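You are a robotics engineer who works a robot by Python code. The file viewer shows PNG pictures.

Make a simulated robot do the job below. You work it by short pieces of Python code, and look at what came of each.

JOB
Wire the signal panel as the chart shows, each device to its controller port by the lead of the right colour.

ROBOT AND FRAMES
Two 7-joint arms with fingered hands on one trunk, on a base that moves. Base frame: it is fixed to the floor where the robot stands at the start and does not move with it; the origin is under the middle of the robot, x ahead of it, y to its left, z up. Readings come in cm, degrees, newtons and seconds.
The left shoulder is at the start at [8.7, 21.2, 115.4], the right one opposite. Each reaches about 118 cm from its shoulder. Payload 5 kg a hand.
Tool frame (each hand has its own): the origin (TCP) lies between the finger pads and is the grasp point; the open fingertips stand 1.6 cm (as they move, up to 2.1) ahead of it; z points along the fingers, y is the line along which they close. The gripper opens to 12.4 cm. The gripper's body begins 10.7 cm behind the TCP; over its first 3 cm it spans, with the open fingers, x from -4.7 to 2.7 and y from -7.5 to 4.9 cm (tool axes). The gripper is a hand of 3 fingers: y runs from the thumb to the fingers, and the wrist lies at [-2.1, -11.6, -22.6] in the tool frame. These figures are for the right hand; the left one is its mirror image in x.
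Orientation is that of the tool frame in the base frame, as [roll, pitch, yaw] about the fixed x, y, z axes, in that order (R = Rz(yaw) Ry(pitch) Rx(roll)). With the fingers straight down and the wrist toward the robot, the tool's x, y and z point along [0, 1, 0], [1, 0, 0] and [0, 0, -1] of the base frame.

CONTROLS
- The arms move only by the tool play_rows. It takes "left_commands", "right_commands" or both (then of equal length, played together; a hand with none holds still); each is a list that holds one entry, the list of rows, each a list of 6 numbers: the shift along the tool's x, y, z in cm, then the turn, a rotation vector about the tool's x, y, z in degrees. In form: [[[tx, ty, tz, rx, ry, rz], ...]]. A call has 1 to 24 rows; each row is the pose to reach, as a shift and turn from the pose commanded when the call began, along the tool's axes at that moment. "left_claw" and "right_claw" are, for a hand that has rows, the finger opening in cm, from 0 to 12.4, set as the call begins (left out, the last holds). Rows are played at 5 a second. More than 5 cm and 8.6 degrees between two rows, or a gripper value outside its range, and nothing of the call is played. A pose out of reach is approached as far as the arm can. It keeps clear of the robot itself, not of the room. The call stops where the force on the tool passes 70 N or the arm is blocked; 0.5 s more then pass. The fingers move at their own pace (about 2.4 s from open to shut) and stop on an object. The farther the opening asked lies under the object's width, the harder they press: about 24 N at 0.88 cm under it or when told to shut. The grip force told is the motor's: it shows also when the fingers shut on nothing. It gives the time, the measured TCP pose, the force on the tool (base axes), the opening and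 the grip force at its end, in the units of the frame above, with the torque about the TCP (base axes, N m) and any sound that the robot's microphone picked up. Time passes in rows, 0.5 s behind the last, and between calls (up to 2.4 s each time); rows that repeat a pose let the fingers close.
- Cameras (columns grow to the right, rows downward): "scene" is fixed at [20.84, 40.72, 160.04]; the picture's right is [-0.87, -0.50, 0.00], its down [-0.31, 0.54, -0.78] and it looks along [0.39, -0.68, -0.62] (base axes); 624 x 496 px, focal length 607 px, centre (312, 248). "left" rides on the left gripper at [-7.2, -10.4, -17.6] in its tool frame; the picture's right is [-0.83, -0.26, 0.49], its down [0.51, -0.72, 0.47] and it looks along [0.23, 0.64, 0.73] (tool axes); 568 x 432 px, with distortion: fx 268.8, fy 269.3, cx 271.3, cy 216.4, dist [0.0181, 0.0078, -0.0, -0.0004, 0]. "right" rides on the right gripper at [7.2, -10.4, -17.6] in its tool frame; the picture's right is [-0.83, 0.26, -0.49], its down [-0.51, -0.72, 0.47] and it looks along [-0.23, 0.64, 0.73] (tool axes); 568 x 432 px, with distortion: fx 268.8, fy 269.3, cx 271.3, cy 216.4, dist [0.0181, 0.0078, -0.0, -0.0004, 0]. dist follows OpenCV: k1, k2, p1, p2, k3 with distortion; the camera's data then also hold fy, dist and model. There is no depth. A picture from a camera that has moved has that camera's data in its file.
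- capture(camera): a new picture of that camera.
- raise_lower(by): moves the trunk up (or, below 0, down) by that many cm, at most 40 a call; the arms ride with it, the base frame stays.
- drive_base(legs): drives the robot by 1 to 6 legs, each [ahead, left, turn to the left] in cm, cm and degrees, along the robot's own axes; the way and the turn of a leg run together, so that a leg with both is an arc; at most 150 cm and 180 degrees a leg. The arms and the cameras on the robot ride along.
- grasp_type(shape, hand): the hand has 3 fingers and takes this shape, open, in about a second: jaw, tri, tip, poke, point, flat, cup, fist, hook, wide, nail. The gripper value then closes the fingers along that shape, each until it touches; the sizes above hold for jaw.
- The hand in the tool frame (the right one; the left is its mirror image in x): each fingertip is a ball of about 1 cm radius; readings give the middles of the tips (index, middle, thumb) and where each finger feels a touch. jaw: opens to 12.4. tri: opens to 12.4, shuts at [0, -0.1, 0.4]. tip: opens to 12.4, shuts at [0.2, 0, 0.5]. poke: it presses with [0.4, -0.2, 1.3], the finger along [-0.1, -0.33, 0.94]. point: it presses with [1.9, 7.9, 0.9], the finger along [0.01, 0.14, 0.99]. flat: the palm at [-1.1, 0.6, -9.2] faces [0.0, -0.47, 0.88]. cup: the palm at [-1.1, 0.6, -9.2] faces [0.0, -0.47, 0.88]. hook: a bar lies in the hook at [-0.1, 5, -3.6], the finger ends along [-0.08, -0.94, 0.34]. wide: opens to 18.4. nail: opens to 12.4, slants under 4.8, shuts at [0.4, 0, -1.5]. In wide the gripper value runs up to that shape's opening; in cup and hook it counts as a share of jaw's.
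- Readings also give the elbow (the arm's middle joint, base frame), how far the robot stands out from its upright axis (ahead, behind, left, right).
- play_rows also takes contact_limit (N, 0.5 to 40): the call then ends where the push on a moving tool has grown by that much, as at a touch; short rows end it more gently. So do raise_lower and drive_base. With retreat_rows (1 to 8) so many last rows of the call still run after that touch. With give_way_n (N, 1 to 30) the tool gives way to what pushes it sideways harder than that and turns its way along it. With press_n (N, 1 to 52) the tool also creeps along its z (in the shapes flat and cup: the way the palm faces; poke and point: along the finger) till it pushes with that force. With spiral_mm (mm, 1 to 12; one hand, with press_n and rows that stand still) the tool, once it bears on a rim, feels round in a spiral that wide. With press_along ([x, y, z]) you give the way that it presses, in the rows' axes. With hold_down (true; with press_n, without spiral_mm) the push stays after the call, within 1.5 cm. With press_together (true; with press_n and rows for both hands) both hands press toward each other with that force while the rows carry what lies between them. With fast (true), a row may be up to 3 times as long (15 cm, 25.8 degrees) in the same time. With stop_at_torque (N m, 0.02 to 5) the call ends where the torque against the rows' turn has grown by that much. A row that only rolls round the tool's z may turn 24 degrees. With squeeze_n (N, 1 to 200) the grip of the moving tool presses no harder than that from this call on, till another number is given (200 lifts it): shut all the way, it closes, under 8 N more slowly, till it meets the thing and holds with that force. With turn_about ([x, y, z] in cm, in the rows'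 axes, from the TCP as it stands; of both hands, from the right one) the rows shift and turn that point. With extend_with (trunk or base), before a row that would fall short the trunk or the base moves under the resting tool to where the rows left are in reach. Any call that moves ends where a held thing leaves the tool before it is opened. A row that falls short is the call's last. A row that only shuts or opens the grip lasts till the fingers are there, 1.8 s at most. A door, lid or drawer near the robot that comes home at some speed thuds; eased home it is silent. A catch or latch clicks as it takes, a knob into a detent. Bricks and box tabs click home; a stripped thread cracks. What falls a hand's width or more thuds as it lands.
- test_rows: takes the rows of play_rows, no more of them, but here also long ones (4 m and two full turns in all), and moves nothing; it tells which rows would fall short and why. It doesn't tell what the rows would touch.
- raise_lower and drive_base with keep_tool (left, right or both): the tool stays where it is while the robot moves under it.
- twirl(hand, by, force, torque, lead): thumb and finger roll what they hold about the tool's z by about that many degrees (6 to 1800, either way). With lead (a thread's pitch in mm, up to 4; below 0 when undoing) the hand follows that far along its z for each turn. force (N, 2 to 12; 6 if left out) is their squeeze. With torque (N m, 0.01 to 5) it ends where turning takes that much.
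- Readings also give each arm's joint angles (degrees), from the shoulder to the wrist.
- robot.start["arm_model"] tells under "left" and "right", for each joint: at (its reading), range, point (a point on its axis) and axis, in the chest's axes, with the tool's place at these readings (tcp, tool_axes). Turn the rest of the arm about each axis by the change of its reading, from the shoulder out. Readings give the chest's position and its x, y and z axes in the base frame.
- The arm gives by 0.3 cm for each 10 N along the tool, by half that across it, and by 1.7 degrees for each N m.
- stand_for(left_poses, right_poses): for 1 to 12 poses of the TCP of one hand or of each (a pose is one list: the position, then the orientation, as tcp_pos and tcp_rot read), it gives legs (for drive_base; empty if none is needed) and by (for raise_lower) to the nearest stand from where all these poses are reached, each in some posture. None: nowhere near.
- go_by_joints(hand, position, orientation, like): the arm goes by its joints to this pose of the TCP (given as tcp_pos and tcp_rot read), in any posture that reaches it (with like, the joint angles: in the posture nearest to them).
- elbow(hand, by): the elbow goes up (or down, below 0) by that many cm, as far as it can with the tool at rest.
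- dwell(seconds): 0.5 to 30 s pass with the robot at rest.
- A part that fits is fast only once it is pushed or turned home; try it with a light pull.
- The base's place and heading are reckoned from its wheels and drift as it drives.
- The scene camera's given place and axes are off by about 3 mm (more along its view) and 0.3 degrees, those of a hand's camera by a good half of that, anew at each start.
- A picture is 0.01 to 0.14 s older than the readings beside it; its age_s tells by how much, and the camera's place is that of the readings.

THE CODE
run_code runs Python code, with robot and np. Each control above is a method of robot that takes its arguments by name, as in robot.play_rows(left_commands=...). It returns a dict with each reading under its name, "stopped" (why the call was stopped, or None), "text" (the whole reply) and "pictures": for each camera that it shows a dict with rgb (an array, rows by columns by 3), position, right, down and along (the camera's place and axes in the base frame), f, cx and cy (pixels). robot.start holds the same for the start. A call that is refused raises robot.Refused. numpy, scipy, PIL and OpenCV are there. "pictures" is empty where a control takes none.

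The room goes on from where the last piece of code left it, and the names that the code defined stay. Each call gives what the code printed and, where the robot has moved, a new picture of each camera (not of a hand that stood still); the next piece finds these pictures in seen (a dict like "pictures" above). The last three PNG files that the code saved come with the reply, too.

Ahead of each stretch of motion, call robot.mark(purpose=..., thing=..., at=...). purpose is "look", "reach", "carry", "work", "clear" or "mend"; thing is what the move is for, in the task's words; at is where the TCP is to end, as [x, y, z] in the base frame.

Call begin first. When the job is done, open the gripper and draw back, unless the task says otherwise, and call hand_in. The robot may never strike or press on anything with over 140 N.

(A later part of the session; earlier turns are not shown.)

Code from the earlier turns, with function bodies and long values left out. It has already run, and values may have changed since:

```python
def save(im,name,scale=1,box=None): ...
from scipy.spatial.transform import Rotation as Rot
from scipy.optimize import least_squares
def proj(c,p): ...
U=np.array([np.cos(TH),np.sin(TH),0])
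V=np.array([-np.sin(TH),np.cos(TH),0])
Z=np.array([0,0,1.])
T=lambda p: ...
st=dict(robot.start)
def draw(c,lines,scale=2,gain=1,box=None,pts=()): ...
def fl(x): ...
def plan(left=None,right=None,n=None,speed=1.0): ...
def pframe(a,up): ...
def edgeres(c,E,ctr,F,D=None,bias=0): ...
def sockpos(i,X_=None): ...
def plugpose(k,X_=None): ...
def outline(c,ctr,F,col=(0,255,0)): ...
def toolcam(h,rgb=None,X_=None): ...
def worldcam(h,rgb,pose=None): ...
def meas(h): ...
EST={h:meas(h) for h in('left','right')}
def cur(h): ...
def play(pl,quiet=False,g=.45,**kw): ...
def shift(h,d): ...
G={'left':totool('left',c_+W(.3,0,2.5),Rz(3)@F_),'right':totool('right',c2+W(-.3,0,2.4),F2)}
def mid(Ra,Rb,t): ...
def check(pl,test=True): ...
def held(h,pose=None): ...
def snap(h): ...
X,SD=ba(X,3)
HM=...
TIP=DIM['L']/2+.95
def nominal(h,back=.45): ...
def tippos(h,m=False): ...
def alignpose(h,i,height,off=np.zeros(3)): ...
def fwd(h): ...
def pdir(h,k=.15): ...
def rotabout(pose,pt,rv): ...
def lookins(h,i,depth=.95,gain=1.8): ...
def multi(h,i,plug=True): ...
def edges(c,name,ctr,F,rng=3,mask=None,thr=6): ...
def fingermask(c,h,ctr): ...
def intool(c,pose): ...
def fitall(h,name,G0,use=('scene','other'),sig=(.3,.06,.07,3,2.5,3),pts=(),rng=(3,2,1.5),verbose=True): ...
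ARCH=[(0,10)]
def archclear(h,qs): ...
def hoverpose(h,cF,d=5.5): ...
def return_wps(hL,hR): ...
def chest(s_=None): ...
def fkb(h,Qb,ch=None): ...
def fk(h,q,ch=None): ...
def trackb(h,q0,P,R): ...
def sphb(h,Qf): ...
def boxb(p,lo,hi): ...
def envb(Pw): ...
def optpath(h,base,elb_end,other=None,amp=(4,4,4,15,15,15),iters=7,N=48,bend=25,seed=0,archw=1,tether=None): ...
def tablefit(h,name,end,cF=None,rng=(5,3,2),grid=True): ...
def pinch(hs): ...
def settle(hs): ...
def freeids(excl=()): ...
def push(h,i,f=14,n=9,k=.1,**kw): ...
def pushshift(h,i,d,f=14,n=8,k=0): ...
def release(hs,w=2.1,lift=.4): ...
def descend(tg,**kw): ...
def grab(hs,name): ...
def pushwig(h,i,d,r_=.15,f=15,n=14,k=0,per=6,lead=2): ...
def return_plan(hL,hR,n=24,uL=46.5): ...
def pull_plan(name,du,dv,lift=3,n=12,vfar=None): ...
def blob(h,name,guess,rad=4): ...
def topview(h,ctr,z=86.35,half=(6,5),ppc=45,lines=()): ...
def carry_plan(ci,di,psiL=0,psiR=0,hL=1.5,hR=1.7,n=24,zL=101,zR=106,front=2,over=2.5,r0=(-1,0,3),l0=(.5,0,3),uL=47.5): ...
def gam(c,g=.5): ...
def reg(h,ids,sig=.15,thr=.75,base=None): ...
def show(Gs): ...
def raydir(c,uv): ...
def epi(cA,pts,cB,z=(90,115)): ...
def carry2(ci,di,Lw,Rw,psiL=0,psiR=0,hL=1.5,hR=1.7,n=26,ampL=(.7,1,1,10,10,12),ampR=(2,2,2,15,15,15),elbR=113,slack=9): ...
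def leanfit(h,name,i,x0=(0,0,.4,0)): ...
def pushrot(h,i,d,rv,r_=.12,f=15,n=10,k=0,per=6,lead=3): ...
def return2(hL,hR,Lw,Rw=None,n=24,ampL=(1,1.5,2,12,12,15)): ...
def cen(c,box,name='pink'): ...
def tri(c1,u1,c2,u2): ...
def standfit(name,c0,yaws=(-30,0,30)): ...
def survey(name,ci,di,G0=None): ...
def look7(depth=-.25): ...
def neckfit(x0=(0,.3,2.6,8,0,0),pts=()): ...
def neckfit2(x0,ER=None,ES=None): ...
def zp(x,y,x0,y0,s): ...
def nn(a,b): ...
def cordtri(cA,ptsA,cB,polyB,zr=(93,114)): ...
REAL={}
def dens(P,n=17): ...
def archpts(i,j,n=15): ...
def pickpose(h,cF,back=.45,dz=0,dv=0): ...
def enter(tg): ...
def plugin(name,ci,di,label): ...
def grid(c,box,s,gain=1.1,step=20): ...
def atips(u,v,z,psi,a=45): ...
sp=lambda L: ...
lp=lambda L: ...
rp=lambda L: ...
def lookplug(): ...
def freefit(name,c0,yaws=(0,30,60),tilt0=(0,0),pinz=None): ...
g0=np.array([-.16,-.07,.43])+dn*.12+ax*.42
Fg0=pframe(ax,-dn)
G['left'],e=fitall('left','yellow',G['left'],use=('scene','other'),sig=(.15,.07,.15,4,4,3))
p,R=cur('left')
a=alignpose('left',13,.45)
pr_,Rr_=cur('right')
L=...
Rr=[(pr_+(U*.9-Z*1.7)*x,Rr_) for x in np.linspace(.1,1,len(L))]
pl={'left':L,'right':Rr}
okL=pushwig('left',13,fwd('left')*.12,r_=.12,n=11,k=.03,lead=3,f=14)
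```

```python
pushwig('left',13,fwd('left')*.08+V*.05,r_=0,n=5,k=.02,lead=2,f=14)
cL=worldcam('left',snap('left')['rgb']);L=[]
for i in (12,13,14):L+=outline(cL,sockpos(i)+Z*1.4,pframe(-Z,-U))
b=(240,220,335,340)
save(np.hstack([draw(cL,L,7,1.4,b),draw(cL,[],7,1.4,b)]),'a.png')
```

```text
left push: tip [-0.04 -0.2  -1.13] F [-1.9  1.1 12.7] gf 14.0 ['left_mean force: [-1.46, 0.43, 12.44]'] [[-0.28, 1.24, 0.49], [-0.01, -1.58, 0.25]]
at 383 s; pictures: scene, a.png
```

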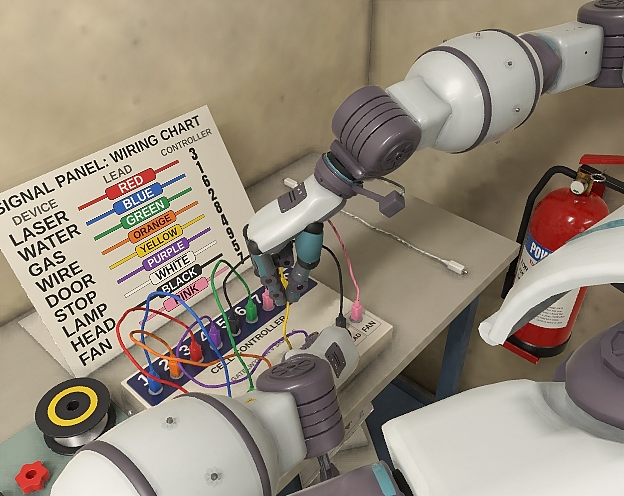

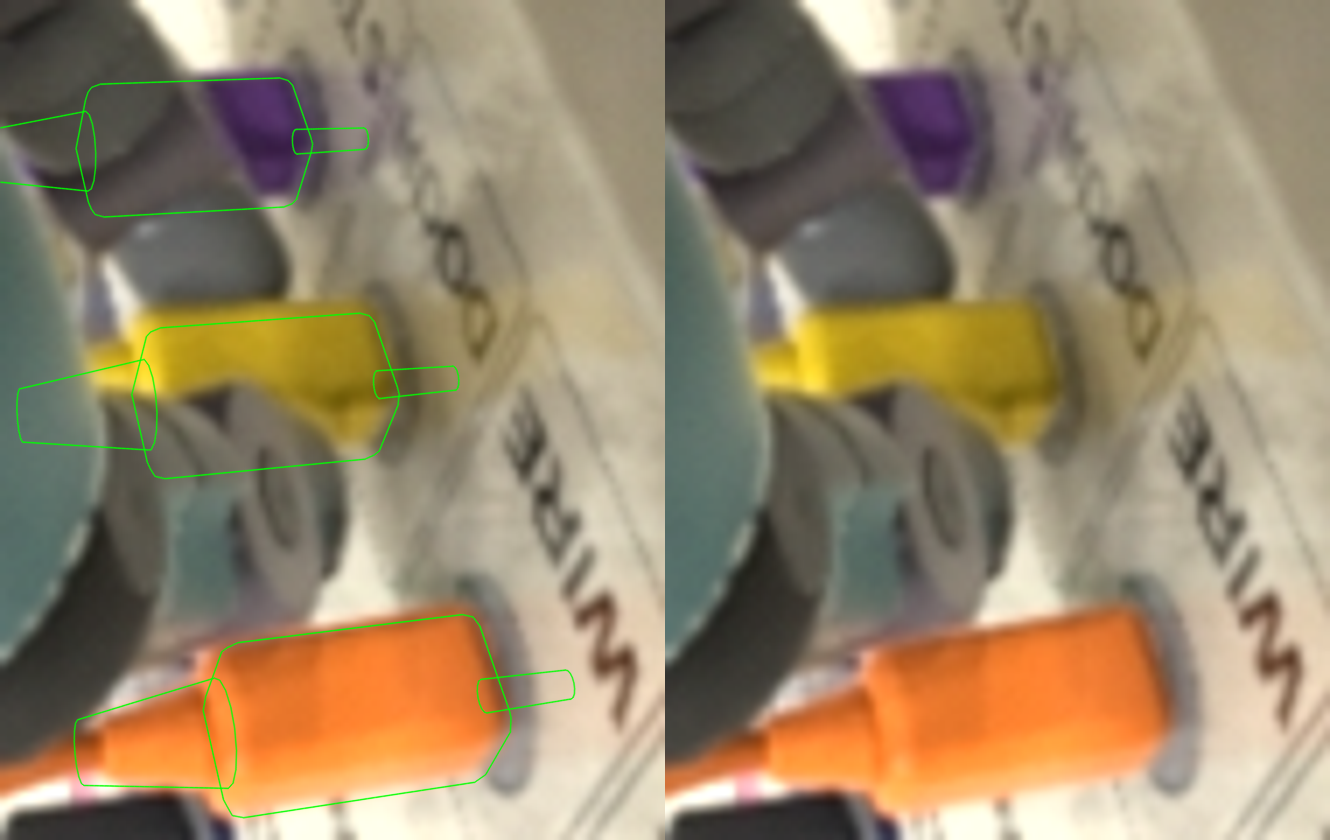

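```python
ARCH.append((7,13))
REAL[(7,13)]=dens([(65.8,-8.55,92),(66,-7.5,99),(65,-5,104),(62,-1.5,107.5),(58,1.5,106.5),(55,3,102),(53.3,2.85,96),(53.3,2.85,92)])
robot.mark(purpose='clear',thing='yellow lead',at=fl(cur('left')[0]+Z*.6))
pr_,Rr_=cur('right')
r=play({'left':[shift('left',(Z*.6-fwd('left')*.2)*x) for x in(.6,1,1,1)],'right':[(pr_+Z*x,Rr_) for x in(0,0,.4,1.2)]},g=1,left_claw=1.8,right_claw=2.0)
X['plug'][('white','n')]=[49.32,-37.9,X['plug'][('white','n')][2]];X['plug'][('white','f')]=[92.44,-38.3,X['plug'][('white','f')][2]]
hl=hoverpose('left',plugpose(('white','n')));hr=hoverpose('right',plugpose(('white','f')))
pl=return2(hl,hr,[(50,2.7,94.2,.06,-4),(47.6,-2,97.5,.2,-10),(45.3,-14,101.5,.45,-8),(47.5,-31,100,.8,0)],[(56.5,0,112,.05,0),(63,-14,115,.35,0),(74,-32,106,.75,0),(83,-38,97.5,.97,0)],n=24)
```

```text
stop: None t 384.4
  l tcp [52.92  2.82 92.31] d [ 0.29  0.06 -0.41] [0.2 0.2 0.2] F [-1.9 -1.7  0.1] w 2.08 gf 0.0 q [72, 64, -102, 137, -10, -39, 17] elb [ 36.  58. 123.]
  r tcp [ 55.58   1.   104.82] d [ 0.11 -0.01  0.02] [-0.  -0.1  0. ] F [ 0.5 -0.4  0.4] w 2.14 gf 0.0 q [93, 35, -91, 123, 60, -57, 35] elb [ 38. -52. 129.]
   ['left_touch: [[-0.07, 3.04, 0.01], -, [0.31, -3.64, -0.92]]']
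left cost 25 arch 0.3 hard 12.9 elbow z [123.0, 131.0, 144.0, 140.0, 138.0, 132.0] q6 [-38.0, -28.0, -15.0, -30.0, -35.0, -39.0] bump [  0.   0.   0.  -3.   7. -18.]
right cost 30 arch -0.5 hard 4.5 elbow z [129.0, 136.0, 137.0, 134.0, 128.0, 121.0] q6 [-58.0, -59.0, -58.0, -53.0, -45.0, -40.0] bump [ 1.  2.  0. -9.  7.  5.]
left [[52, 3, 93], [49, 2, 95], [48, -1, 97], [47, -5, 100], [46, -10, 101], [45, -14, 102], [46, -19, 101], [46, -24, 101], [47, -29, 100], [48, -33, 99], [51, -36, 96], [53, -38, 93]]
right [[56, 1, 106], [56, 0, 112], [58, -4, 115], [61, -9, 116], [64, -14, 116], [67, -19, 114], [71, -23, 111], [74, -28, 107], [78, -32, 104], [81, -36, 100], [84, -38, 96], [87, -39, 92]]
q4 [138. 141. 139. 136. 130. 123. 114. 107.  99.  91.  82.  72.]
left 24 (np.float64(2.5), np.float64(6.1)) err 0.0 margin [50, 27, 18, 3, 22, 69, 129] q [93, 4, -110, 69, 142, -46, -33] {'table': (4.6, 'hand', 23), 'panel': (1.6, 'hand', 0)}
right 24 (np.float64(3.4), np.float64(4.9)) err 0.0 margin [65, 58, 57, 20, 41, 55, 48] q [72, 41, -69, 63, 123, -42, -124] {'side': (5.6, 'fore', 16), 'table': (3.9, 'hand', 23), 'ext': (5.3, 'fore', 23)}
arms (7.1, 'hand', 'hand', 0)
   ['every row is in reach']
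at 384 s; pictures: scene, right, left
```

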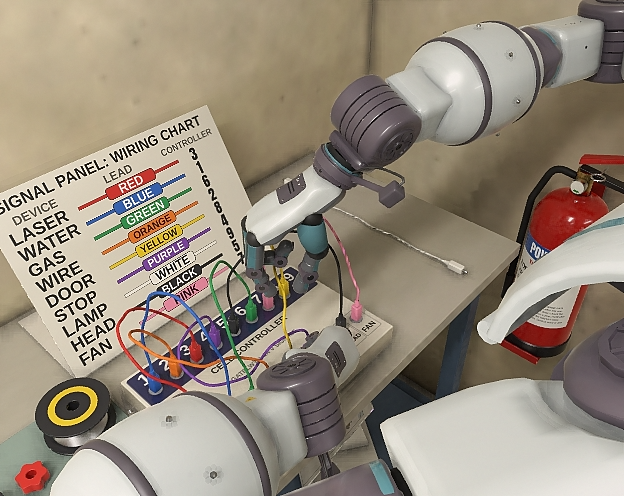

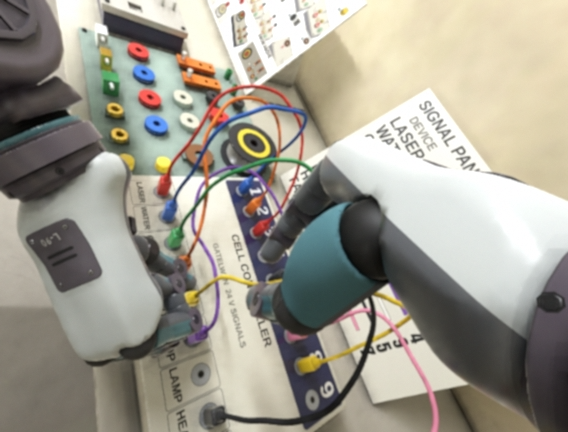

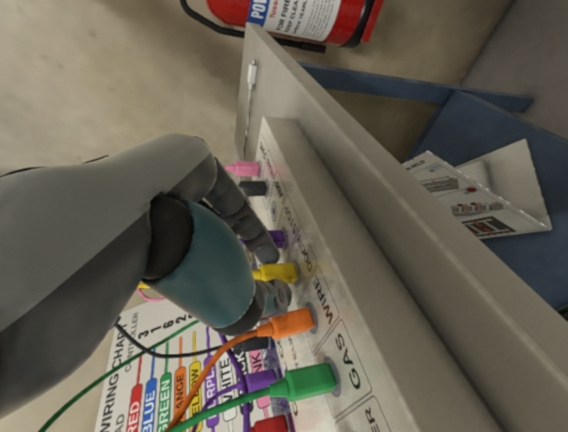

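```python
robot.mark(purpose='reach',thing='white lead',at=fl(hl[0]))
r=play(pl,g=.8)
nP,i1=tablefit('left','white','n',cF=blob('left','white',plugpose(('white','n')),rad=1.5),rng=(5,4,3,2))
fP,i2=tablefit('right','white','f',rng=(6,5,4,3,2))
save(np.hstack([i1,i2]),'a.png')
```

```text
stop: None t 389.7
  l tcp [ 53.16 -37.66  92.22] d [-0.09  0.35  0.14] [-0.1  0.2 -0.1] F [ 0.5  0.  -0.8] w 1.74 gf 0.1 q [90, 4, -106, 69, 137, -48, -31] elb [ 55.  13. 125.]
  r tcp [ 87.72 -38.44  91.5 ] d [-0.17  0.11  0.07] [-0.2  0.4  0.3] F [-0.4  0.3 -0.2] w 2.08 gf 0.1 q [72, 40, -67, 62, 122, -43, -123] elb [ 30. -55. 117.]
left white moved [ 0.27 -0.04  1.69] n 48 rms 0.16 at [ 49.34 -37.69  86.75]
right white moved [-0.18 -0.02  0.44] n 34 rms 0.38 at [ 92.26 -38.32  86.75]
at 390 s; pictures: scene, right, left, a.png
```

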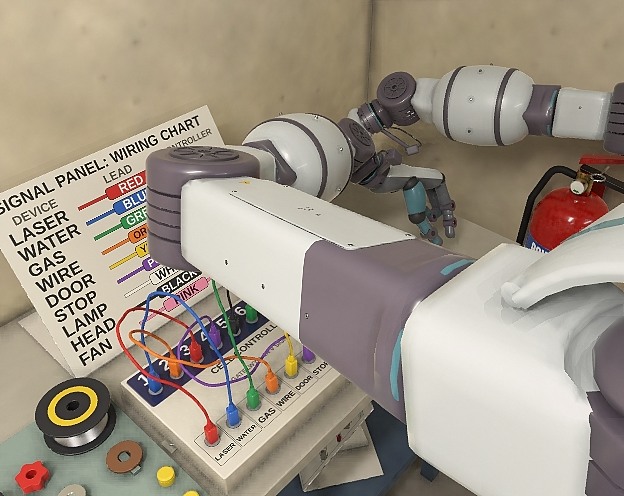

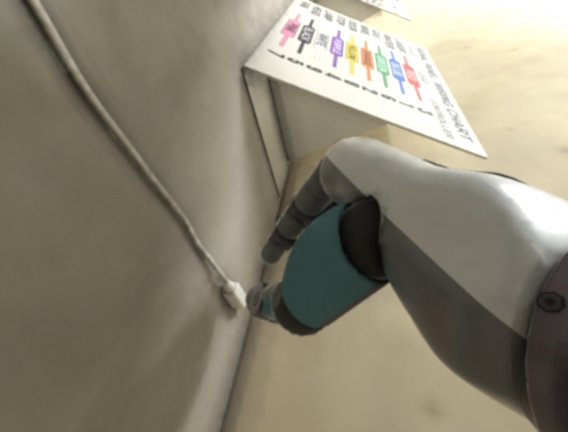

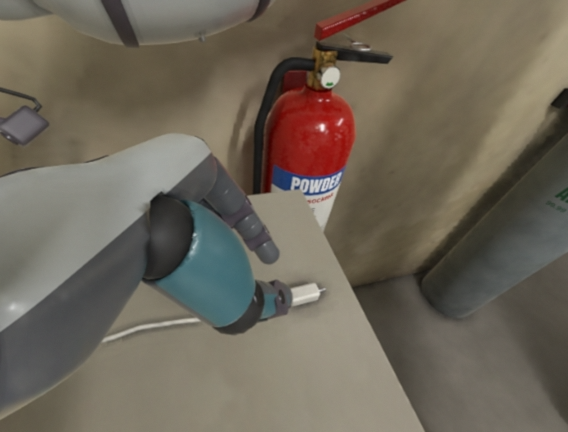

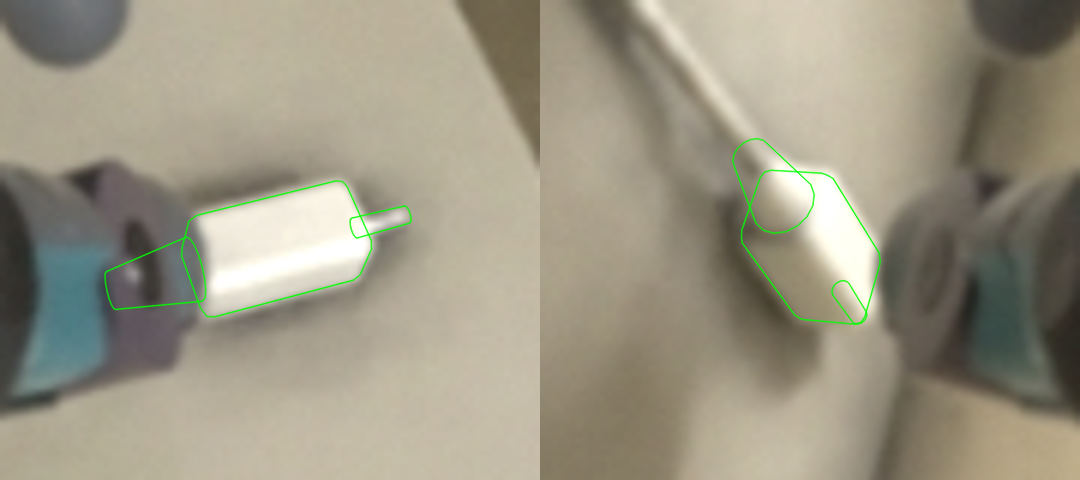

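```python
robot.mark(purpose='reach',thing='white lead, both plugs',at=fl(pickpose('left',nP)[0]))
w={}
for h,cF in(('left',nP),('right',fP)):
    e=pickpose(h,cF,back=.45,dz=.05,dv=-.12 if h=='left' else -.05);w[h]=[(e[0]+Z*1.5-fwd(h)*.4,e[1]),e]
pl=plan(**w,n=7);check(pl)
r=play(pl,g=.3,contact_limit=8)
if not r['stopped']: grab(['left','right'],'white')
```

```text
left 7 (np.float64(1.1), np.float64(0.5)) err 0.01 margin [79, 28, 39, 68, 27, 68, 142] q [88, 5, -108, 72, 135, -42, -29] {'table': (0.1, 'hand', 6)}
right 7 (np.float64(1.1), np.float64(0.1)) err 0.01 margin [98, 55, 80, 46, 40, 68, 40] q [72, 32, -65, 48, 124, -47, -132] {'table': (0.1, 'hand', 6), 'ext': (5.4, 'fore', 0)}
arms (9.0, 'hand', 'fore', 0)
   ['every row is in reach']
stop: None t 392.5
  l tcp [ 50.16 -38.05  87.73] d [ 0.05 -0.18  0.11] [-0.2 -0.4  0.2] F [ 0.3 -1.   0.2] w 1.74 gf 0.1 q [88, 4, -108, 71, 134, -42, -29] elb [ 54.  13. 123.]
  r tcp [ 91.76 -38.42  87.62] d [ 0.15 -0.04  0.02] [ 0.4  0.  -0.1] F [-0.2 -0.5  1. ] w 2.08 gf 0.1 q [71, 32, -64, 46, 124, -47, -133] elb [ 35. -49. 115.]
   ['left_touch: [-, -, [0.76, -2.11, 1.53]]', 'right_touch: [-, -, [0.4, -2.53, 1.64]]']
stop: None t 393.6
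  l tcp [ 50.17 -38.03  87.75] d [ 0.04 -0.1   0.1 ] [-0.  -0.4  0.1] F [1.1 0.2 4.9] w 1.51 gf 0.0 q [88, 4, -108, 71, 134, -42, -29] elb [ 54.  13. 122.]
  r tcp [ 91.75 -38.43  87.58] d [ 0.1  -0.04 -0.03] [-0.1 -0.3 -0.3] F [-0.3 -0.6  5.5] w 1.96 gf 0.0 q [71, 32, -64, 47, 124, -47, -132] elb [ 35. -49. 115.]
   ['left_mean force: [1.14, -0.26, 3.55]', 'left_touch: [-, -, [0.65, -2.14, 1.47]]', 'right_mean force: [-0.52, -0.28, 3.96]', 'right_touch: [-, -, [0.3, -2.53, 1.54]]']
stop: None t 396.3
  l tcp [ 50.19 -38.01  87.68] d [ 0.02  0.01 -0.07] [0.2 0.1 0.2] F [-0.  -0.3  3. ] w 0.76 gf 14.3 q [88, 5, -108, 71, 134, -42, -29] elb [ 54.  13. 122.]
  r tcp [ 91.71 -38.42  87.64] d [-0.04  0.01  0.06] [ 0.3 -0.  -0. ] F [ 0.1 -0.8  4.4] w 0.88 gf 14.3 q [71, 32, -64, 47, 124, -47, -133] elb [ 34. -49. 115.]
   ['left_mean force: [0.53, 0.51, 3.01]', 'left_touch: [[-0.28, 0.75, 0.53], -, [0.0, -0.89, 0.63]]', 'right_mean force: [-0.1, -0.67, 3.96]', 'right_touch: [[0.27, 0.75, 0.78], -, [-0.08, -0.7, 0.42]]']
[[[-0.35, 1.37, 0.51], [-0.12, -1.45, 0.38]], [[0.31, 1.27, 0.55], [-0.19, -1.48, 0.31]]]
left fit [ 0.21 -0.02  0.   -0.8   0.03 -1.58] n [39] rms 0.44
right fit [-0.    0.09  0.09  1.21  0.29 -1.02] n [27] rms 0.84
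at 396 s; pictures: scene, right, left, a.png
```

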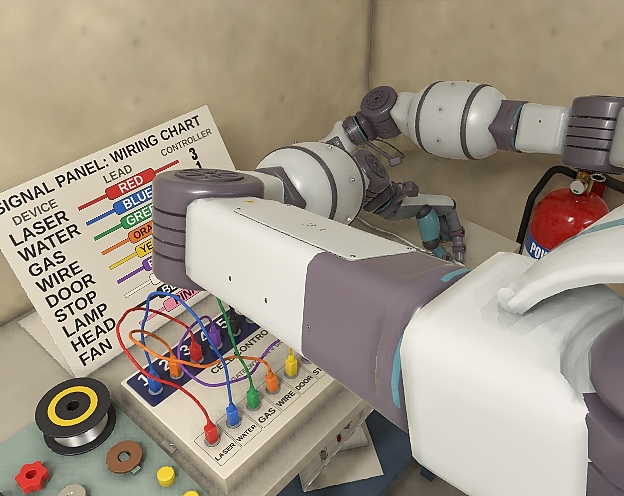

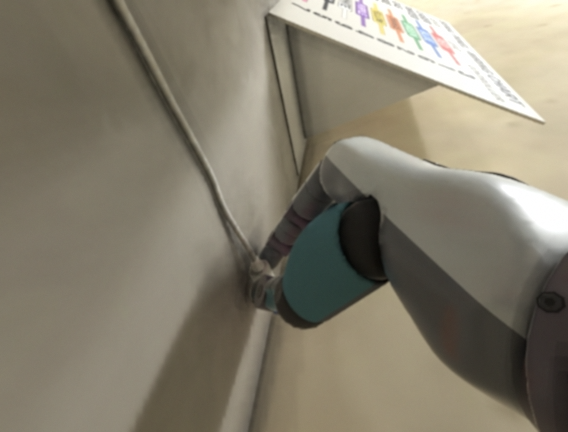

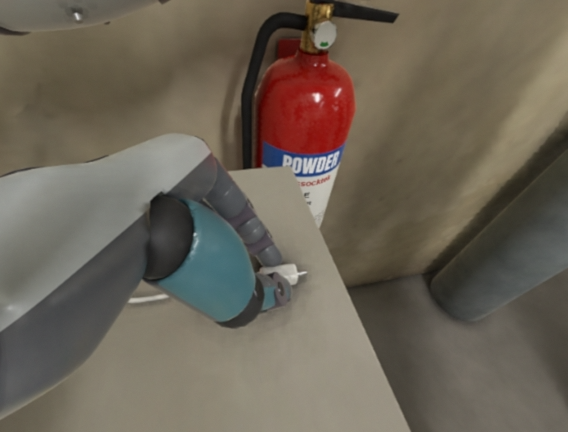

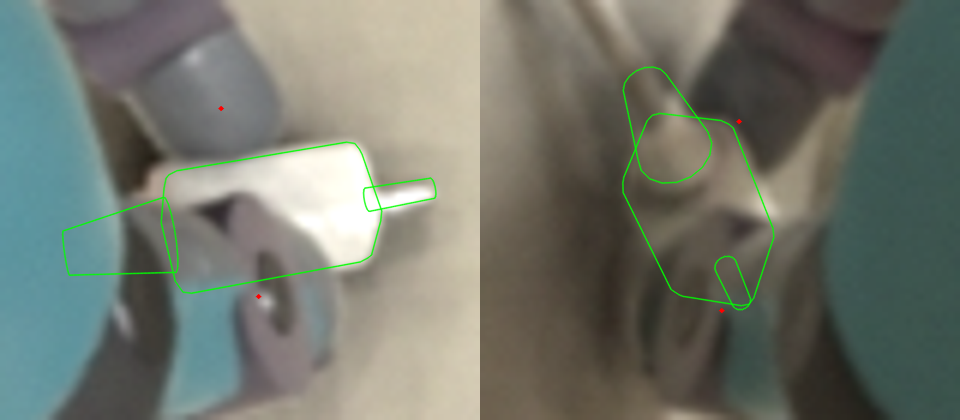

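```python
pl=carry2(8,15,[(50,-38,91,.02,0),(47,-35.5,98,.25,0),(45.5,-26,103.5,.5,-5),(47.3,-14,103,.65,-9),(49.6,-5.3,98,.86,-5)],
 [(90,-38.4,90.6,.02,0),(83,-38,99,.25,0),(74,-33,104.5,.6,0),(68,-24,101.3,.9,0),(66,-16.8,97.7,1,0)],hR=3.2,psiR=3,n=24,slack=7,ampL=(.7,1,1,10,10,12),ampR=(2,2,2,12,12,12),elbR=116)
```

```text
left cost 29 arch 0.2 hard 11.7 elbow z [123.0, 135.0, 145.0, 153.0, 140.0, 126.0] q6 [-41.0, -32.0, -26.0, -11.0, -29.0, -52.0] bump [ -0.   0.  -0.   1.   1. -23.]
right cost 72 arch 3.8 hard 2.9 elbow z [115.0, 123.0, 131.0, 133.0, 131.0, 125.0] q6 [-45.0, -35.0, -42.0, -57.0, -51.0, -26.0] bump [  1.   2.  -2. -36.  10.   3.]
gap [41, 38, 36, 34, 33, 32, 32, 31, 29, 27, 22, 17]
left [[50, -38, 91], [49, -37, 95], [47, -36, 97], [46, -33, 100], [45, -29, 103], [45, -24, 103], [46, -19, 103], [47, -14, 103], [48, -9, 101], [49, -5, 98], [51, -5, 96], [52, -5, 95]]
right [[90, -38, 91], [86, -38, 95], [82, -38, 98], [80, -37, 100], [78, -35, 102], [76, -33, 103], [75, -30, 103], [74, -28, 102], [71, -25, 101], [68, -22, 100], [66, -17, 98], [66, -13, 96]]
q4 [ 76.  85.  94. 101. 110. 119. 125. 131. 138. 142. 141. 139.]
left 24 (np.float64(2.6), np.float64(6.3)) err 0.01 margin [42, 28, 15, 2, 30, 54, 145] q [79, 49, -111, 139, -17, -61, 24] {'table': (1.2, 'hand', 0), 'panel': (3.6, 'hand', 23)}
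right 24 (np.float64(3.1), np.float64(9.3)) err 0.01 margin [70, 57, 51, 35, 41, 57, 43] q [75, 53, -86, 109, 61, -22, 65] {'side': (3.7, 'up', 20), 'table': (1.3, 'hand', 0), 'panel': (4.9, 'hand', 23), 'ext': (5.8, 'fore', 1)}
arms (9.0, 'hand', 'fore', 0)
   ['every row is in reach']
at 396 s; pictures: scene
```

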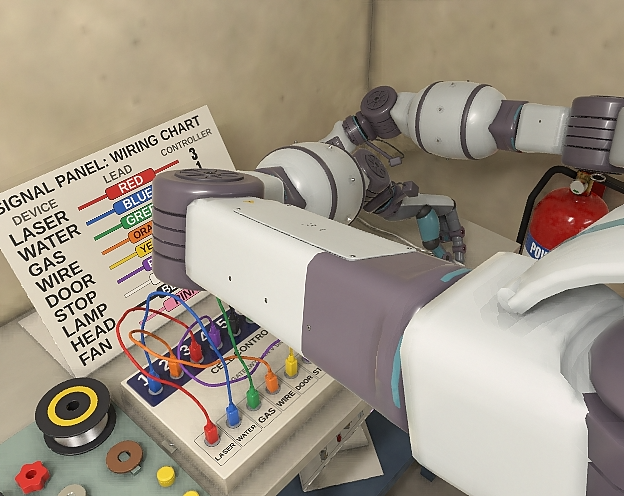

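```python
for amp in (7,):
    pl=carry2(8,15,[(50,-38,91,.02,0),(47,-34.5,98,.25,0),(45.5,-24.5,103.5,.5,-5),(47.3,-13.5,103,.65,-9),(49.6,-5.3,98,.86,-5)],
     [(90,-38.2,90.6,.02,0),(83,-34.5,99,.22,0),(74.5,-27.5,104.5,.55,0),(68.3,-21.5,101.3,.88,0),(66,-16.5,97.7,.99,0)],hR=3.2,psiR=3,n=24,slack=7,ampL=(.7,1,1,10,10,12),ampR=(1.5,1.5,1.5,amp,amp,amp),elbR=116)
```

```text
left cost 28 arch 0.1 hard 11.7 elbow z [123.0, 134.0, 143.0, 151.0, 140.0, 126.0] q6 [-41.0, -33.0, -28.0, -15.0, -29.0, -52.0] bump [  0.   0.  -0.   1.   3. -23.]
right cost 71 arch 3.8 hard 2.9 elbow z [115.0, 122.0, 130.0, 131.0, 129.0, 125.0] q6 [-45.0, -34.0, -28.0, -36.0, -34.0, -23.0] bump [  1.   2.  -1. -18.  -1.  -1.]
gap [41, 38, 36, 35, 33, 32, 31, 29, 27, 26, 22, 17]
left [[50, -38, 91], [49, -37, 94], [47, -35, 97], [46, -32, 100], [46, -28, 103], [46, -23, 103], [46, -18, 103], [48, -13, 103], [48, -9, 101], [49, -5, 98], [51, -5, 96], [52, -5, 95]]
right [[90, -38, 91], [86, -36, 95], [83, -34, 99], [80, -31, 101], [78, -29, 103], [77, -26, 104], [75, -24, 104], [74, -23, 103], [71, -22, 102], [69, -20, 101], [66, -16, 98], [66, -13, 96]]
q4 [ 76.  85.  93. 101. 110. 118. 125. 131. 138. 142. 141. 139.]
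left 24 (np.float64(2.6), np.float64(6.3)) err 0.01 margin [42, 28, 16, 2, 30, 54, 145] q [80, 49, -112, 139, -17, -61, 24] {'table': (1.2, 'hand', 0), 'panel': (3.6, 'hand', 23)}
right 24 (np.float64(3.1), np.float64(7.1)) err 0.0 margin [74, 57, 52, 35, 41, 70, 43] q [75, 53, -86, 109, 62, -22, 65] {'side': (3.7, 'fore', 20), 'table': (1.2, 'hand', 0), 'panel': (4.9, 'hand', 23), 'ext': (5.8, 'fore', 1)}
arms (7.5, 'hand', 'cam', 7)
   ['every row is in reach']
at 396 s; pictures: scene
```

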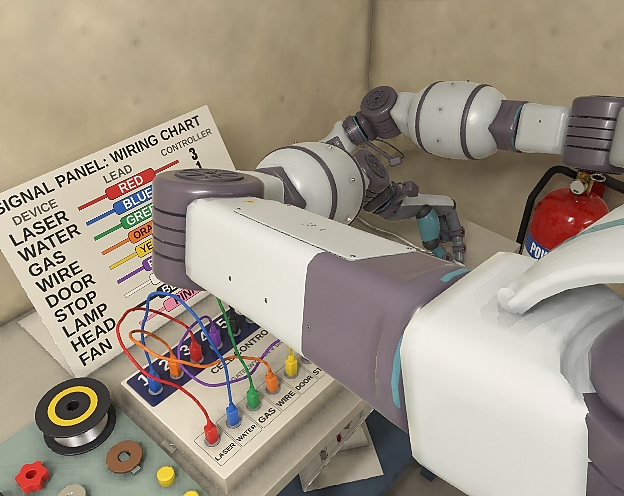

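```python
robot.mark(purpose='carry',thing='white lead to LAMP and port 9',at=fl(pl['left'][-1][0]))
r=play(pl,g=.8)
if not r['stopped']:survey('white',8,15,G0=G['right'])
```

```text
stop: None t 401.6
  l tcp [52.55 -4.88 94.77] d [ 0.27 -0.18 -0.02] [-0.   0.3 -0.3] F [ 0.6 -1.  -0.6] w 0.68 gf 6.4 q [76, 50, -108, 138, -16, -60, 21] elb [ 44.  50. 119.]
  r tcp [ 65.35 -13.21  95.75] d [-0.23  0.03 -0.35] [-0.3  0.1  0.2] F [-0.2 -0.2  0.4] w 1.01 gf 6.3 q [73, 52, -84, 109, 62, -23, 64] elb [ 24. -61. 120.]
   ['left_touch: [[-0.3, 0.75, 0.54], -, [-0.19, -0.78, 0.44]]', 'right_touch: [[0.21, 0.62, 0.47], -, [0.01, -0.65, 0.45]]']
left sockets [15] hand err [-0.04  0.08 -0.19] [0.01 0.01 0.  ] res 1.3
left fit [-0.21 -0.04 -0.03 -0.43  0.33  0.16] sd [2.  1.7 1.4] hand err [0.03 0.02 0.  ] n [18, 8] rms 0.55
no sockets
right fit [-0.02  0.03 -0.02  0.03 -1.79  1.97] sd [2.6 1.  1.2] hand err [-0.16  0.   -0.17] n [30, 21, 7] rms 0.74
left tip [ 0.23 -0.01  1.5 ] axis [ 0. -0. -1.] est-meas [-0.08  0.13 -0.19]
right tip [-0.22 -0.04  2.75] axis [ 0.03 -0.03 -1.  ] est-meas [-0.11 -0.   -0.1 ]
at 402 s; pictures: scene, right, left, a.png
```

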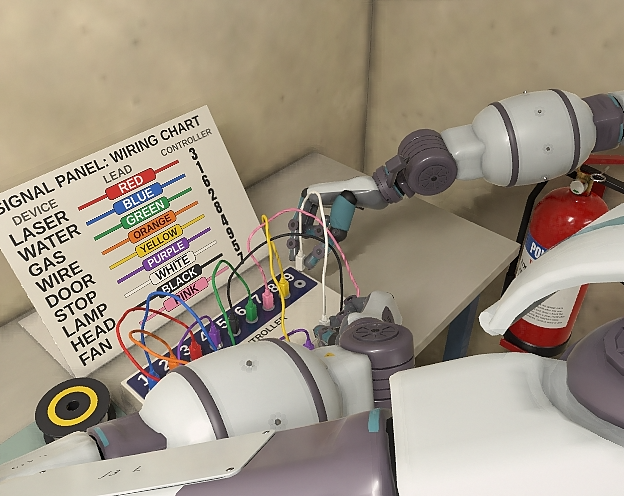

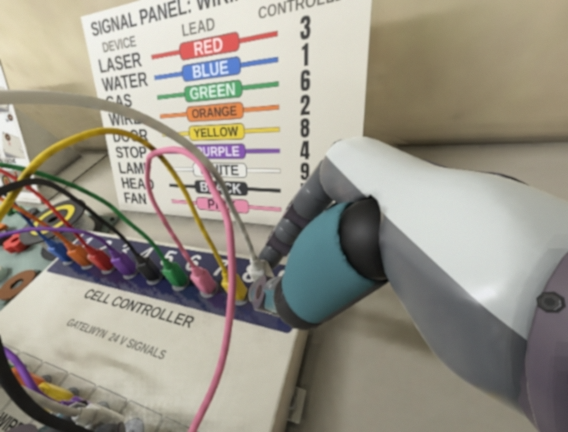

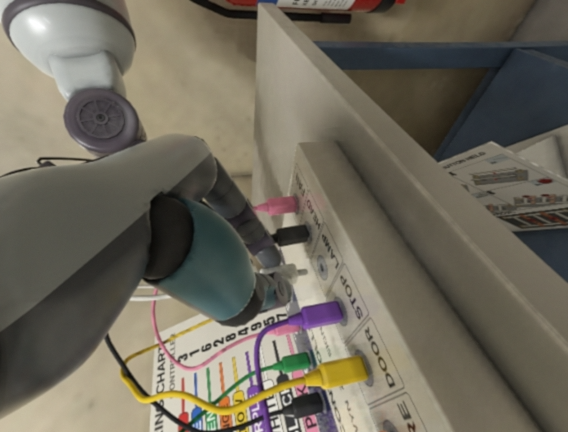

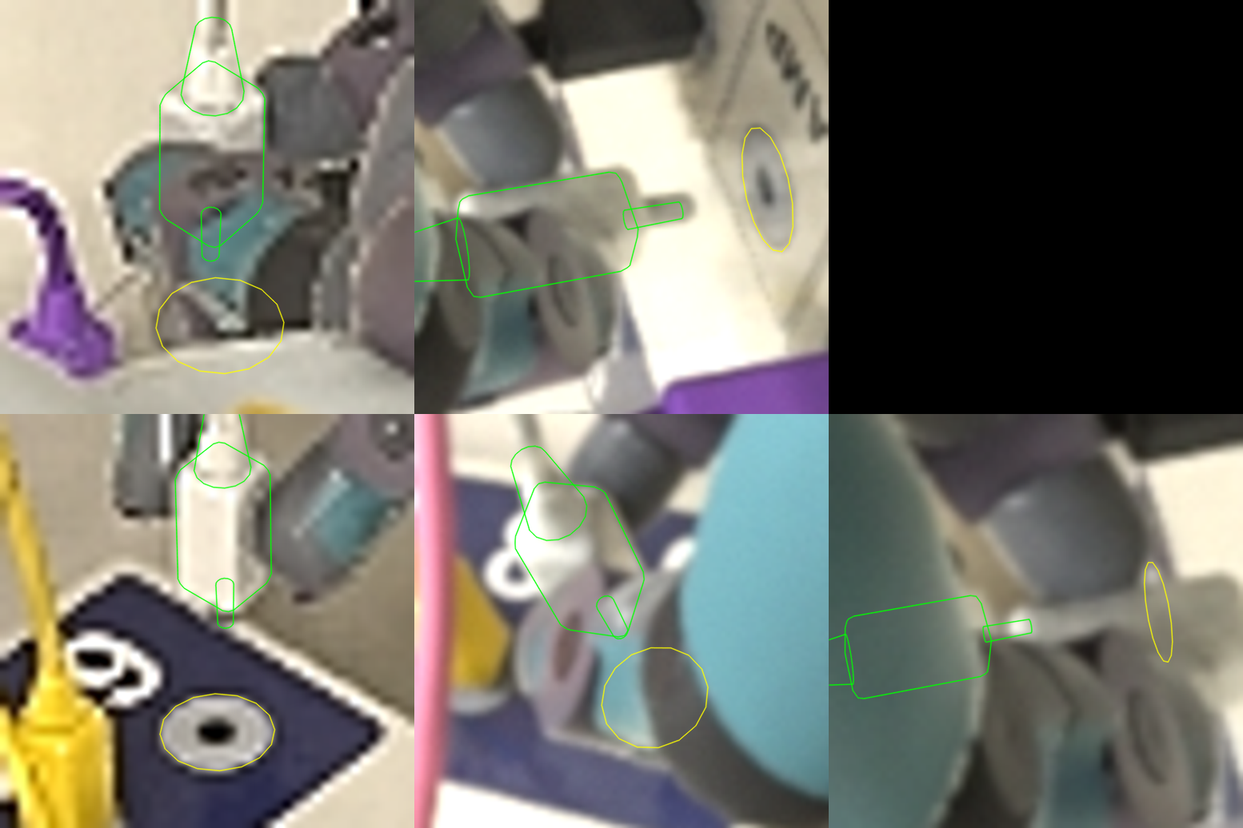

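```python
g,F=G['left'];G0=(g+F[:,0]*.2,F)
cT=toolcam('left',snap('left')['rgb']);m=HM['left']|(np.arange(568)[None,:]<283)
x=np.zeros(6);sig=np.array([.15,.05,.05,2,1.2,2]);pose=lambda x:(G0[0]+G0[1]@x[:3],G0[1]@Rot.from_rotvec(np.radians(x[3:])).as_matrix())
cL=worldcam('left',snap('left')['rgb']);uv=proj(cL,sockpos(15)+Z*2.5);x0,y0=int(uv[0])-42,int(uv[1])-42
tipuv=np.array(zp((693-414)/.8,206/.8,x0,y0,520/84));print(tipuv)
for r_ in(3,2,1.5):
    E=edges(cT,'black',*pose(x),rng=r_,mask=m,thr=4)
    def res(x):
        a=edgeres(cT,E,*pose(x))/.7;g,F=pose(x);return np.r_[np.sign(a)*np.sqrt(2*np.log1p(a*a/2)),(proj(cT,g+F[:,0]*(TIP+.03))-tipuv)/.5,x/sig]
    f=least_squares(res,x,x_scale=sig);x=f.x
print(x.round(2),len(E));G['left']=pose(x)
EST['right']=((cur('right')[0]+meas('right')[0])/2,cur('right')[1])
G['right'],e=fitall('right','white',nominal('right',.45),use=('scene',),sig=(.3,.08,.08,3,2,2.5));EST['right']=(cur('right')[0]+e,cur('right')[1])
for h,i in(('left',15),('right',8)):print(h,'tip',T(tippos(h)-sockpos(i)),'axis',T(held(h)[1][:,0]),'est-meas',T(cur(h)[0]-meas(h)[0]))
cR=worldcam('right',snap('right')['rgb']);L=[]
for i in (4,5,6,7):L+=outline(cR,sockpos(i)+Z*1.4,pframe(-Z,-V))
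a=multi('left',15)[:518,:1036];b=multi('right',8)[:518,:1036];save(np.vstack([a,b]),'a.png');save(draw(cR,L,8,1,(130,250,280,320)),'b.png')
```

```text
[306.92 271.18]
[-0.    0.07  0.04 -0.22  0.2  -1.38] 20
right fit [-0.16  0.12  0.05  2.01 -0.69  0.81] sd [2.5 1.  0.9] hand err [-0.1   0.04 -0.11] n [32, 20] rms 0.73
left tip [ 0.2  -0.03  1.31] axis [ 0.01  0.02 -1.  ] est-meas [-0.08  0.13 -0.19]
right tip [-0.26  0.06  2.73] axis [ 0.03 -0.02 -1.  ] est-meas [-0.15  0.04 -0.17]
at 402 s; pictures: a.png, b.png
```

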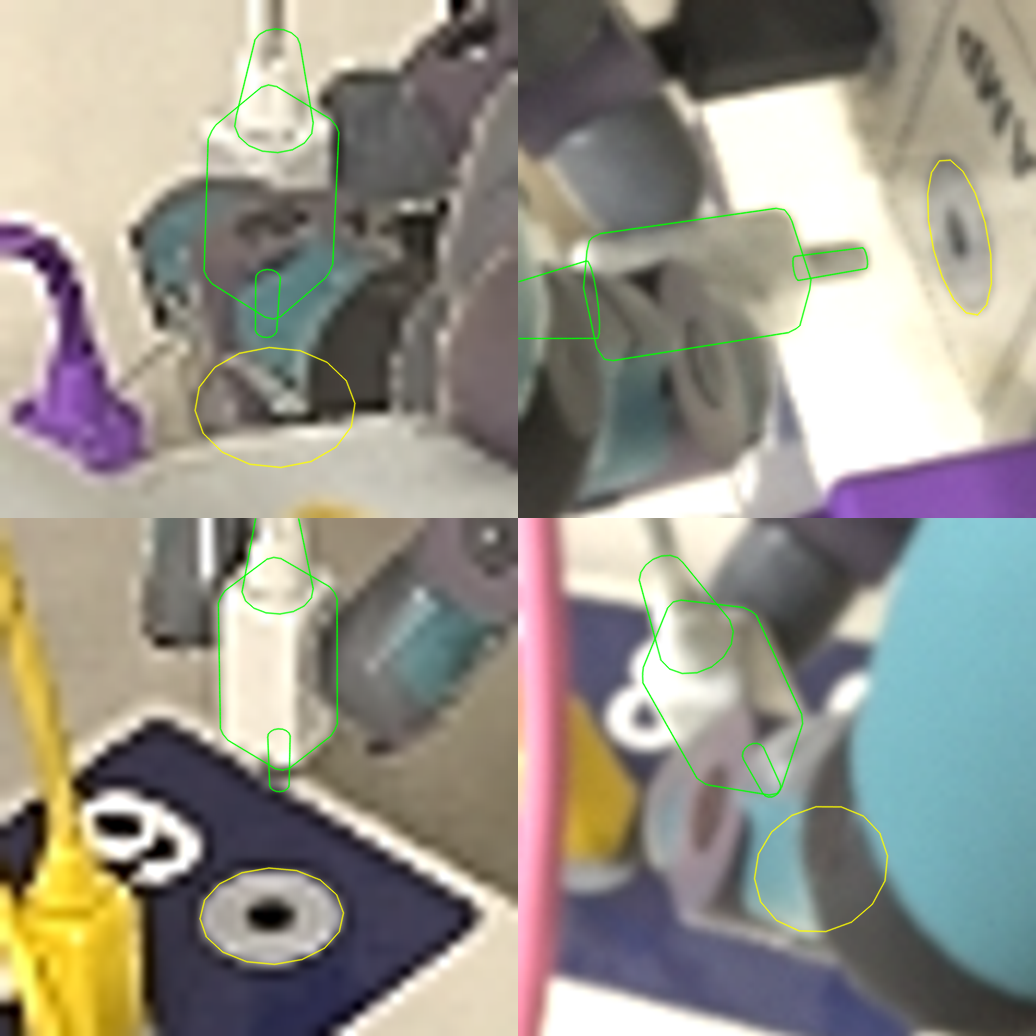

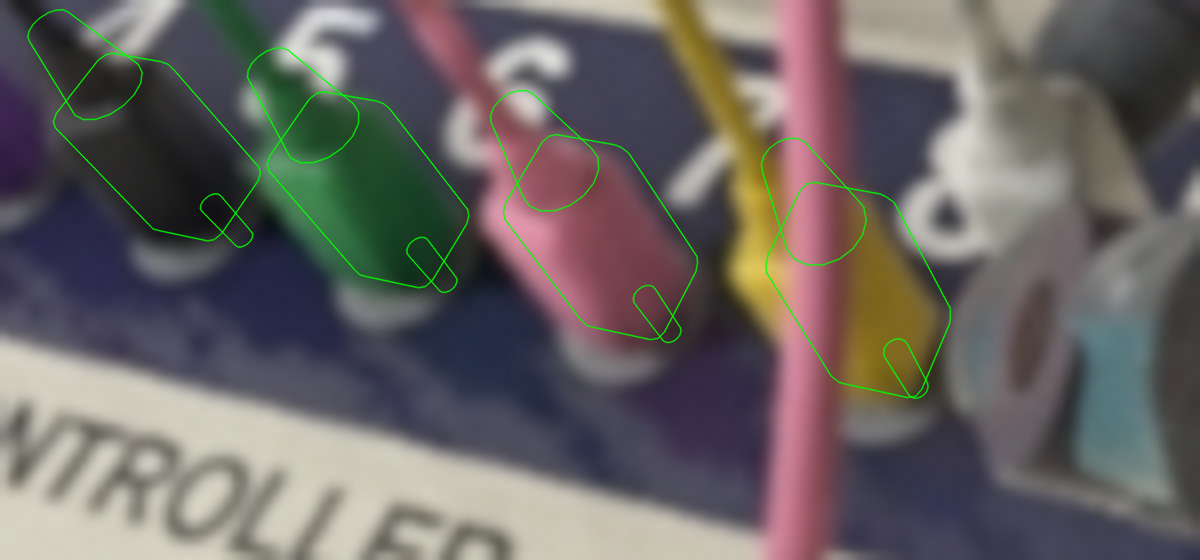

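```python
NAMES={0:'blue',1:'orange',2:'red',3:'purple',4:'black',5:'green',6:'pink',7:'yellow',8:'white',9:'red',10:'blue',11:'green',12:'orange',13:'yellow',14:'purple',15:'white',16:'black',17:'pink'}
def regplugs(h,ids):
    c=worldcam(h,snap(h)['rgb']);d=np.zeros(3);F0=pframe(-Z,-V)
    for r_ in(4,3,2):
        Es=[edges(c,NAMES[i],sockpos(i)+Z*1.4-d,F0,rng=r_,mask=HM[h],thr=6) for i in ids]
        def res(d):
            r=[edgeres(c,E,sockpos(i)+Z*1.4-d,F0)/1. for i,E in zip(ids,Es) if len(E)]
            return np.concatenate([np.sign(a)*np.sqrt(2*np.log1p(a*a/2)) for a in r]+[d/.1])
        d=least_squares(res,d).x
    print(h,'hand err',T(d),[len(E) for E in Es]);EST[h]=(cur(h)[0]+d,cur(h)[1])
regplugs('right',[2,3,5,6]);print('est-meas',T(cur('right')[0]-meas('right')[0]))
g1,e=fitall('right','white',nominal('right',.45),use=('scene',),sig=(.3,.1,.1,3,2,2.5))
p,R=cur('right')
for k in(0,.5,1):print(k,'tip',T(p+e*k+R@(g1[0]+g1[1][:,0]*TIP)-sockpos(8)),T(R@g1[1][:,0]))
print(st['right_fingertips'][::2],g1[0])
```

```text
right hand err [ 0.24  0.   -0.12] [45, 21, 50, 51]
est-meas [ 0.09  0.04 -0.29]
right fit [-0.26  0.04  0.08  4.6   0.76 -0.66] sd [2.5 0.7 0.8] hand err [-0.12 -0.01 -0.09] n [32, 22] rms 0.74
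0 tip [-0.15  0.09  2.72] [ 0.  0. -1.]
0.5 tip [-0.21  0.08  2.67] [ 0.  0. -1.]
1 tip [-0.27  0.08  2.62] [ 0.  0. -1.]
[[0.32, 1.36, 0.5], [-0.04, -1.62, 0.33]] [0.37 0.   0.9 ]
at 402 s; pictures: none, as the robot has not moved
```

```python
G['right']=g1;EST['right']=(cur('right')[0]+e*.5,cur('right')[1])
robot.mark(purpose='work',thing='white plugs into LAMP and port 9',at=fl(alignpose('left',15,-.95)[0]))
pl={}
for h,i in(('left',15),('right',8)):
    z0=T(tippos(h)-sockpos(i))[2];pl[h]=[alignpose(h,i,z) for z in(z0*.7,z0*.35,.2,0,-.17)]
r=play(pl,g=.15)
save(np.vstack([lookins('left',15,.17,1.3),lookins('right',8,.17,1.2)]),'a.png',.9)
```

```text
stop: None t 403.1
  l tcp [52.19 -4.54 93.18] d [-0.1   0.1   0.07] [0.3 0.  0. ] F [-0.3 -0.6  1.9] w 0.61 gf 9.0 q [74, 50, -108, 137, -19, -58, 23] elb [ 43.  50. 119.]
  r tcp [ 65.79 -13.37  92.89] d [ 0.2  -0.13  0.31] [ 0.2 -0.2  0. ] F [-0.1 -0.  -0.2] w 1.04 gf 6.1 q [71, 51, -85, 106, 62, -21, 62] elb [ 23. -60. 119.]
   ['left_touch: [[-0.3, 0.71, 0.48], -, [-0.13, -0.65, 0.4]]', 'right_touch: [[0.23, 0.62, 0.45], -, [-0.03, -0.72, 0.35]]']
at 403 s; pictures: scene, right, left, a.png
```

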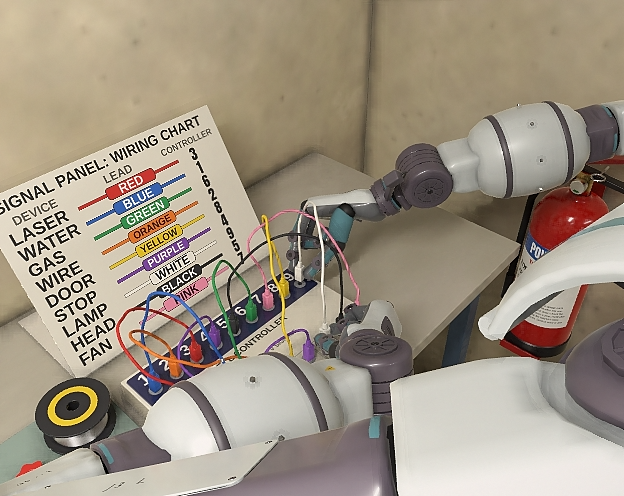

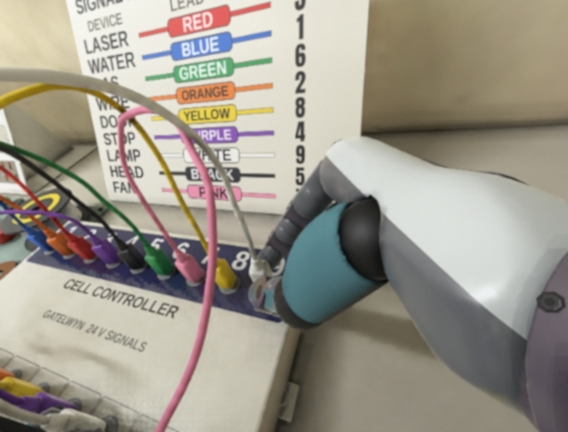

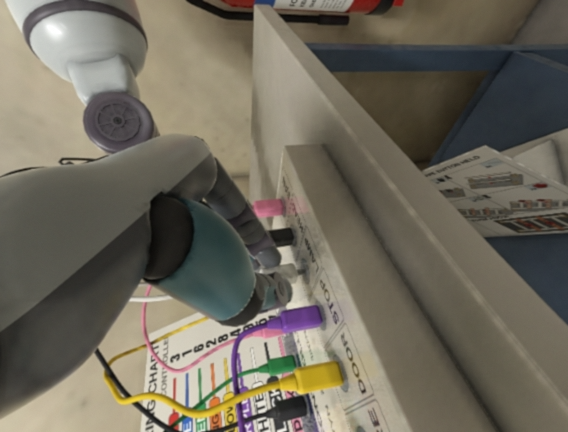

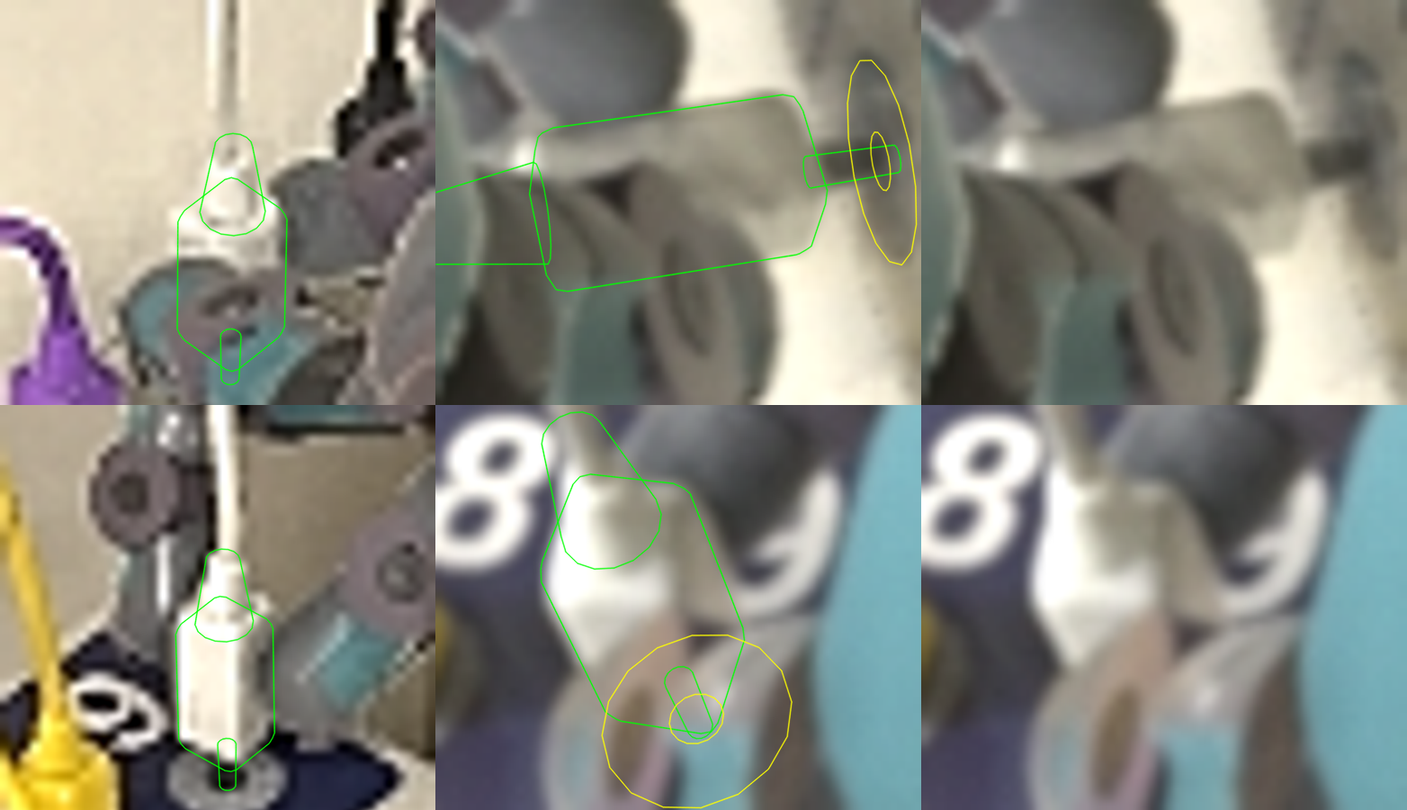

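```python
print(cur('left'),cur('right'))
```

```text
(array([ 50.11, -15.57,  93.12]), array([[ 0.58, -0.21,  0.79],
       [-0.09, -0.98, -0.2 ],
       [ 0.81,  0.05, -0.58]])) (array([ 61.34, -26.83,  92.62]), array([[ 0.1 ,  0.99,  0.12],
       [ 0.71, -0.16,  0.69],
       [ 0.7 ,  0.01, -0.72]]))
at 403 s; pictures: none, as the robot has not moved
```

```python
robot.mark(purpose='work',thing='white lead, plug into LAMP',at=(cur('left')[0]-Z*1.0).round(1).tolist())
ok=pushrot('left',15,fwd('left')*.1+V*.1,-U*2,r_=.12,n=12,k=.03,f=14)
print(ok)
save(lookins('left',15),'a.png') if False else None
import inspect
```

```text
left push: tip [ 0.    0.04 -1.15] F [-2.5 -1.3  9.4] gf 13.8 ['heard: snap'] [[-0.26, 1.36, 0.49], [0.05, -1.46, 0.3]]
True
at 406 s; pictures: scene, left
```

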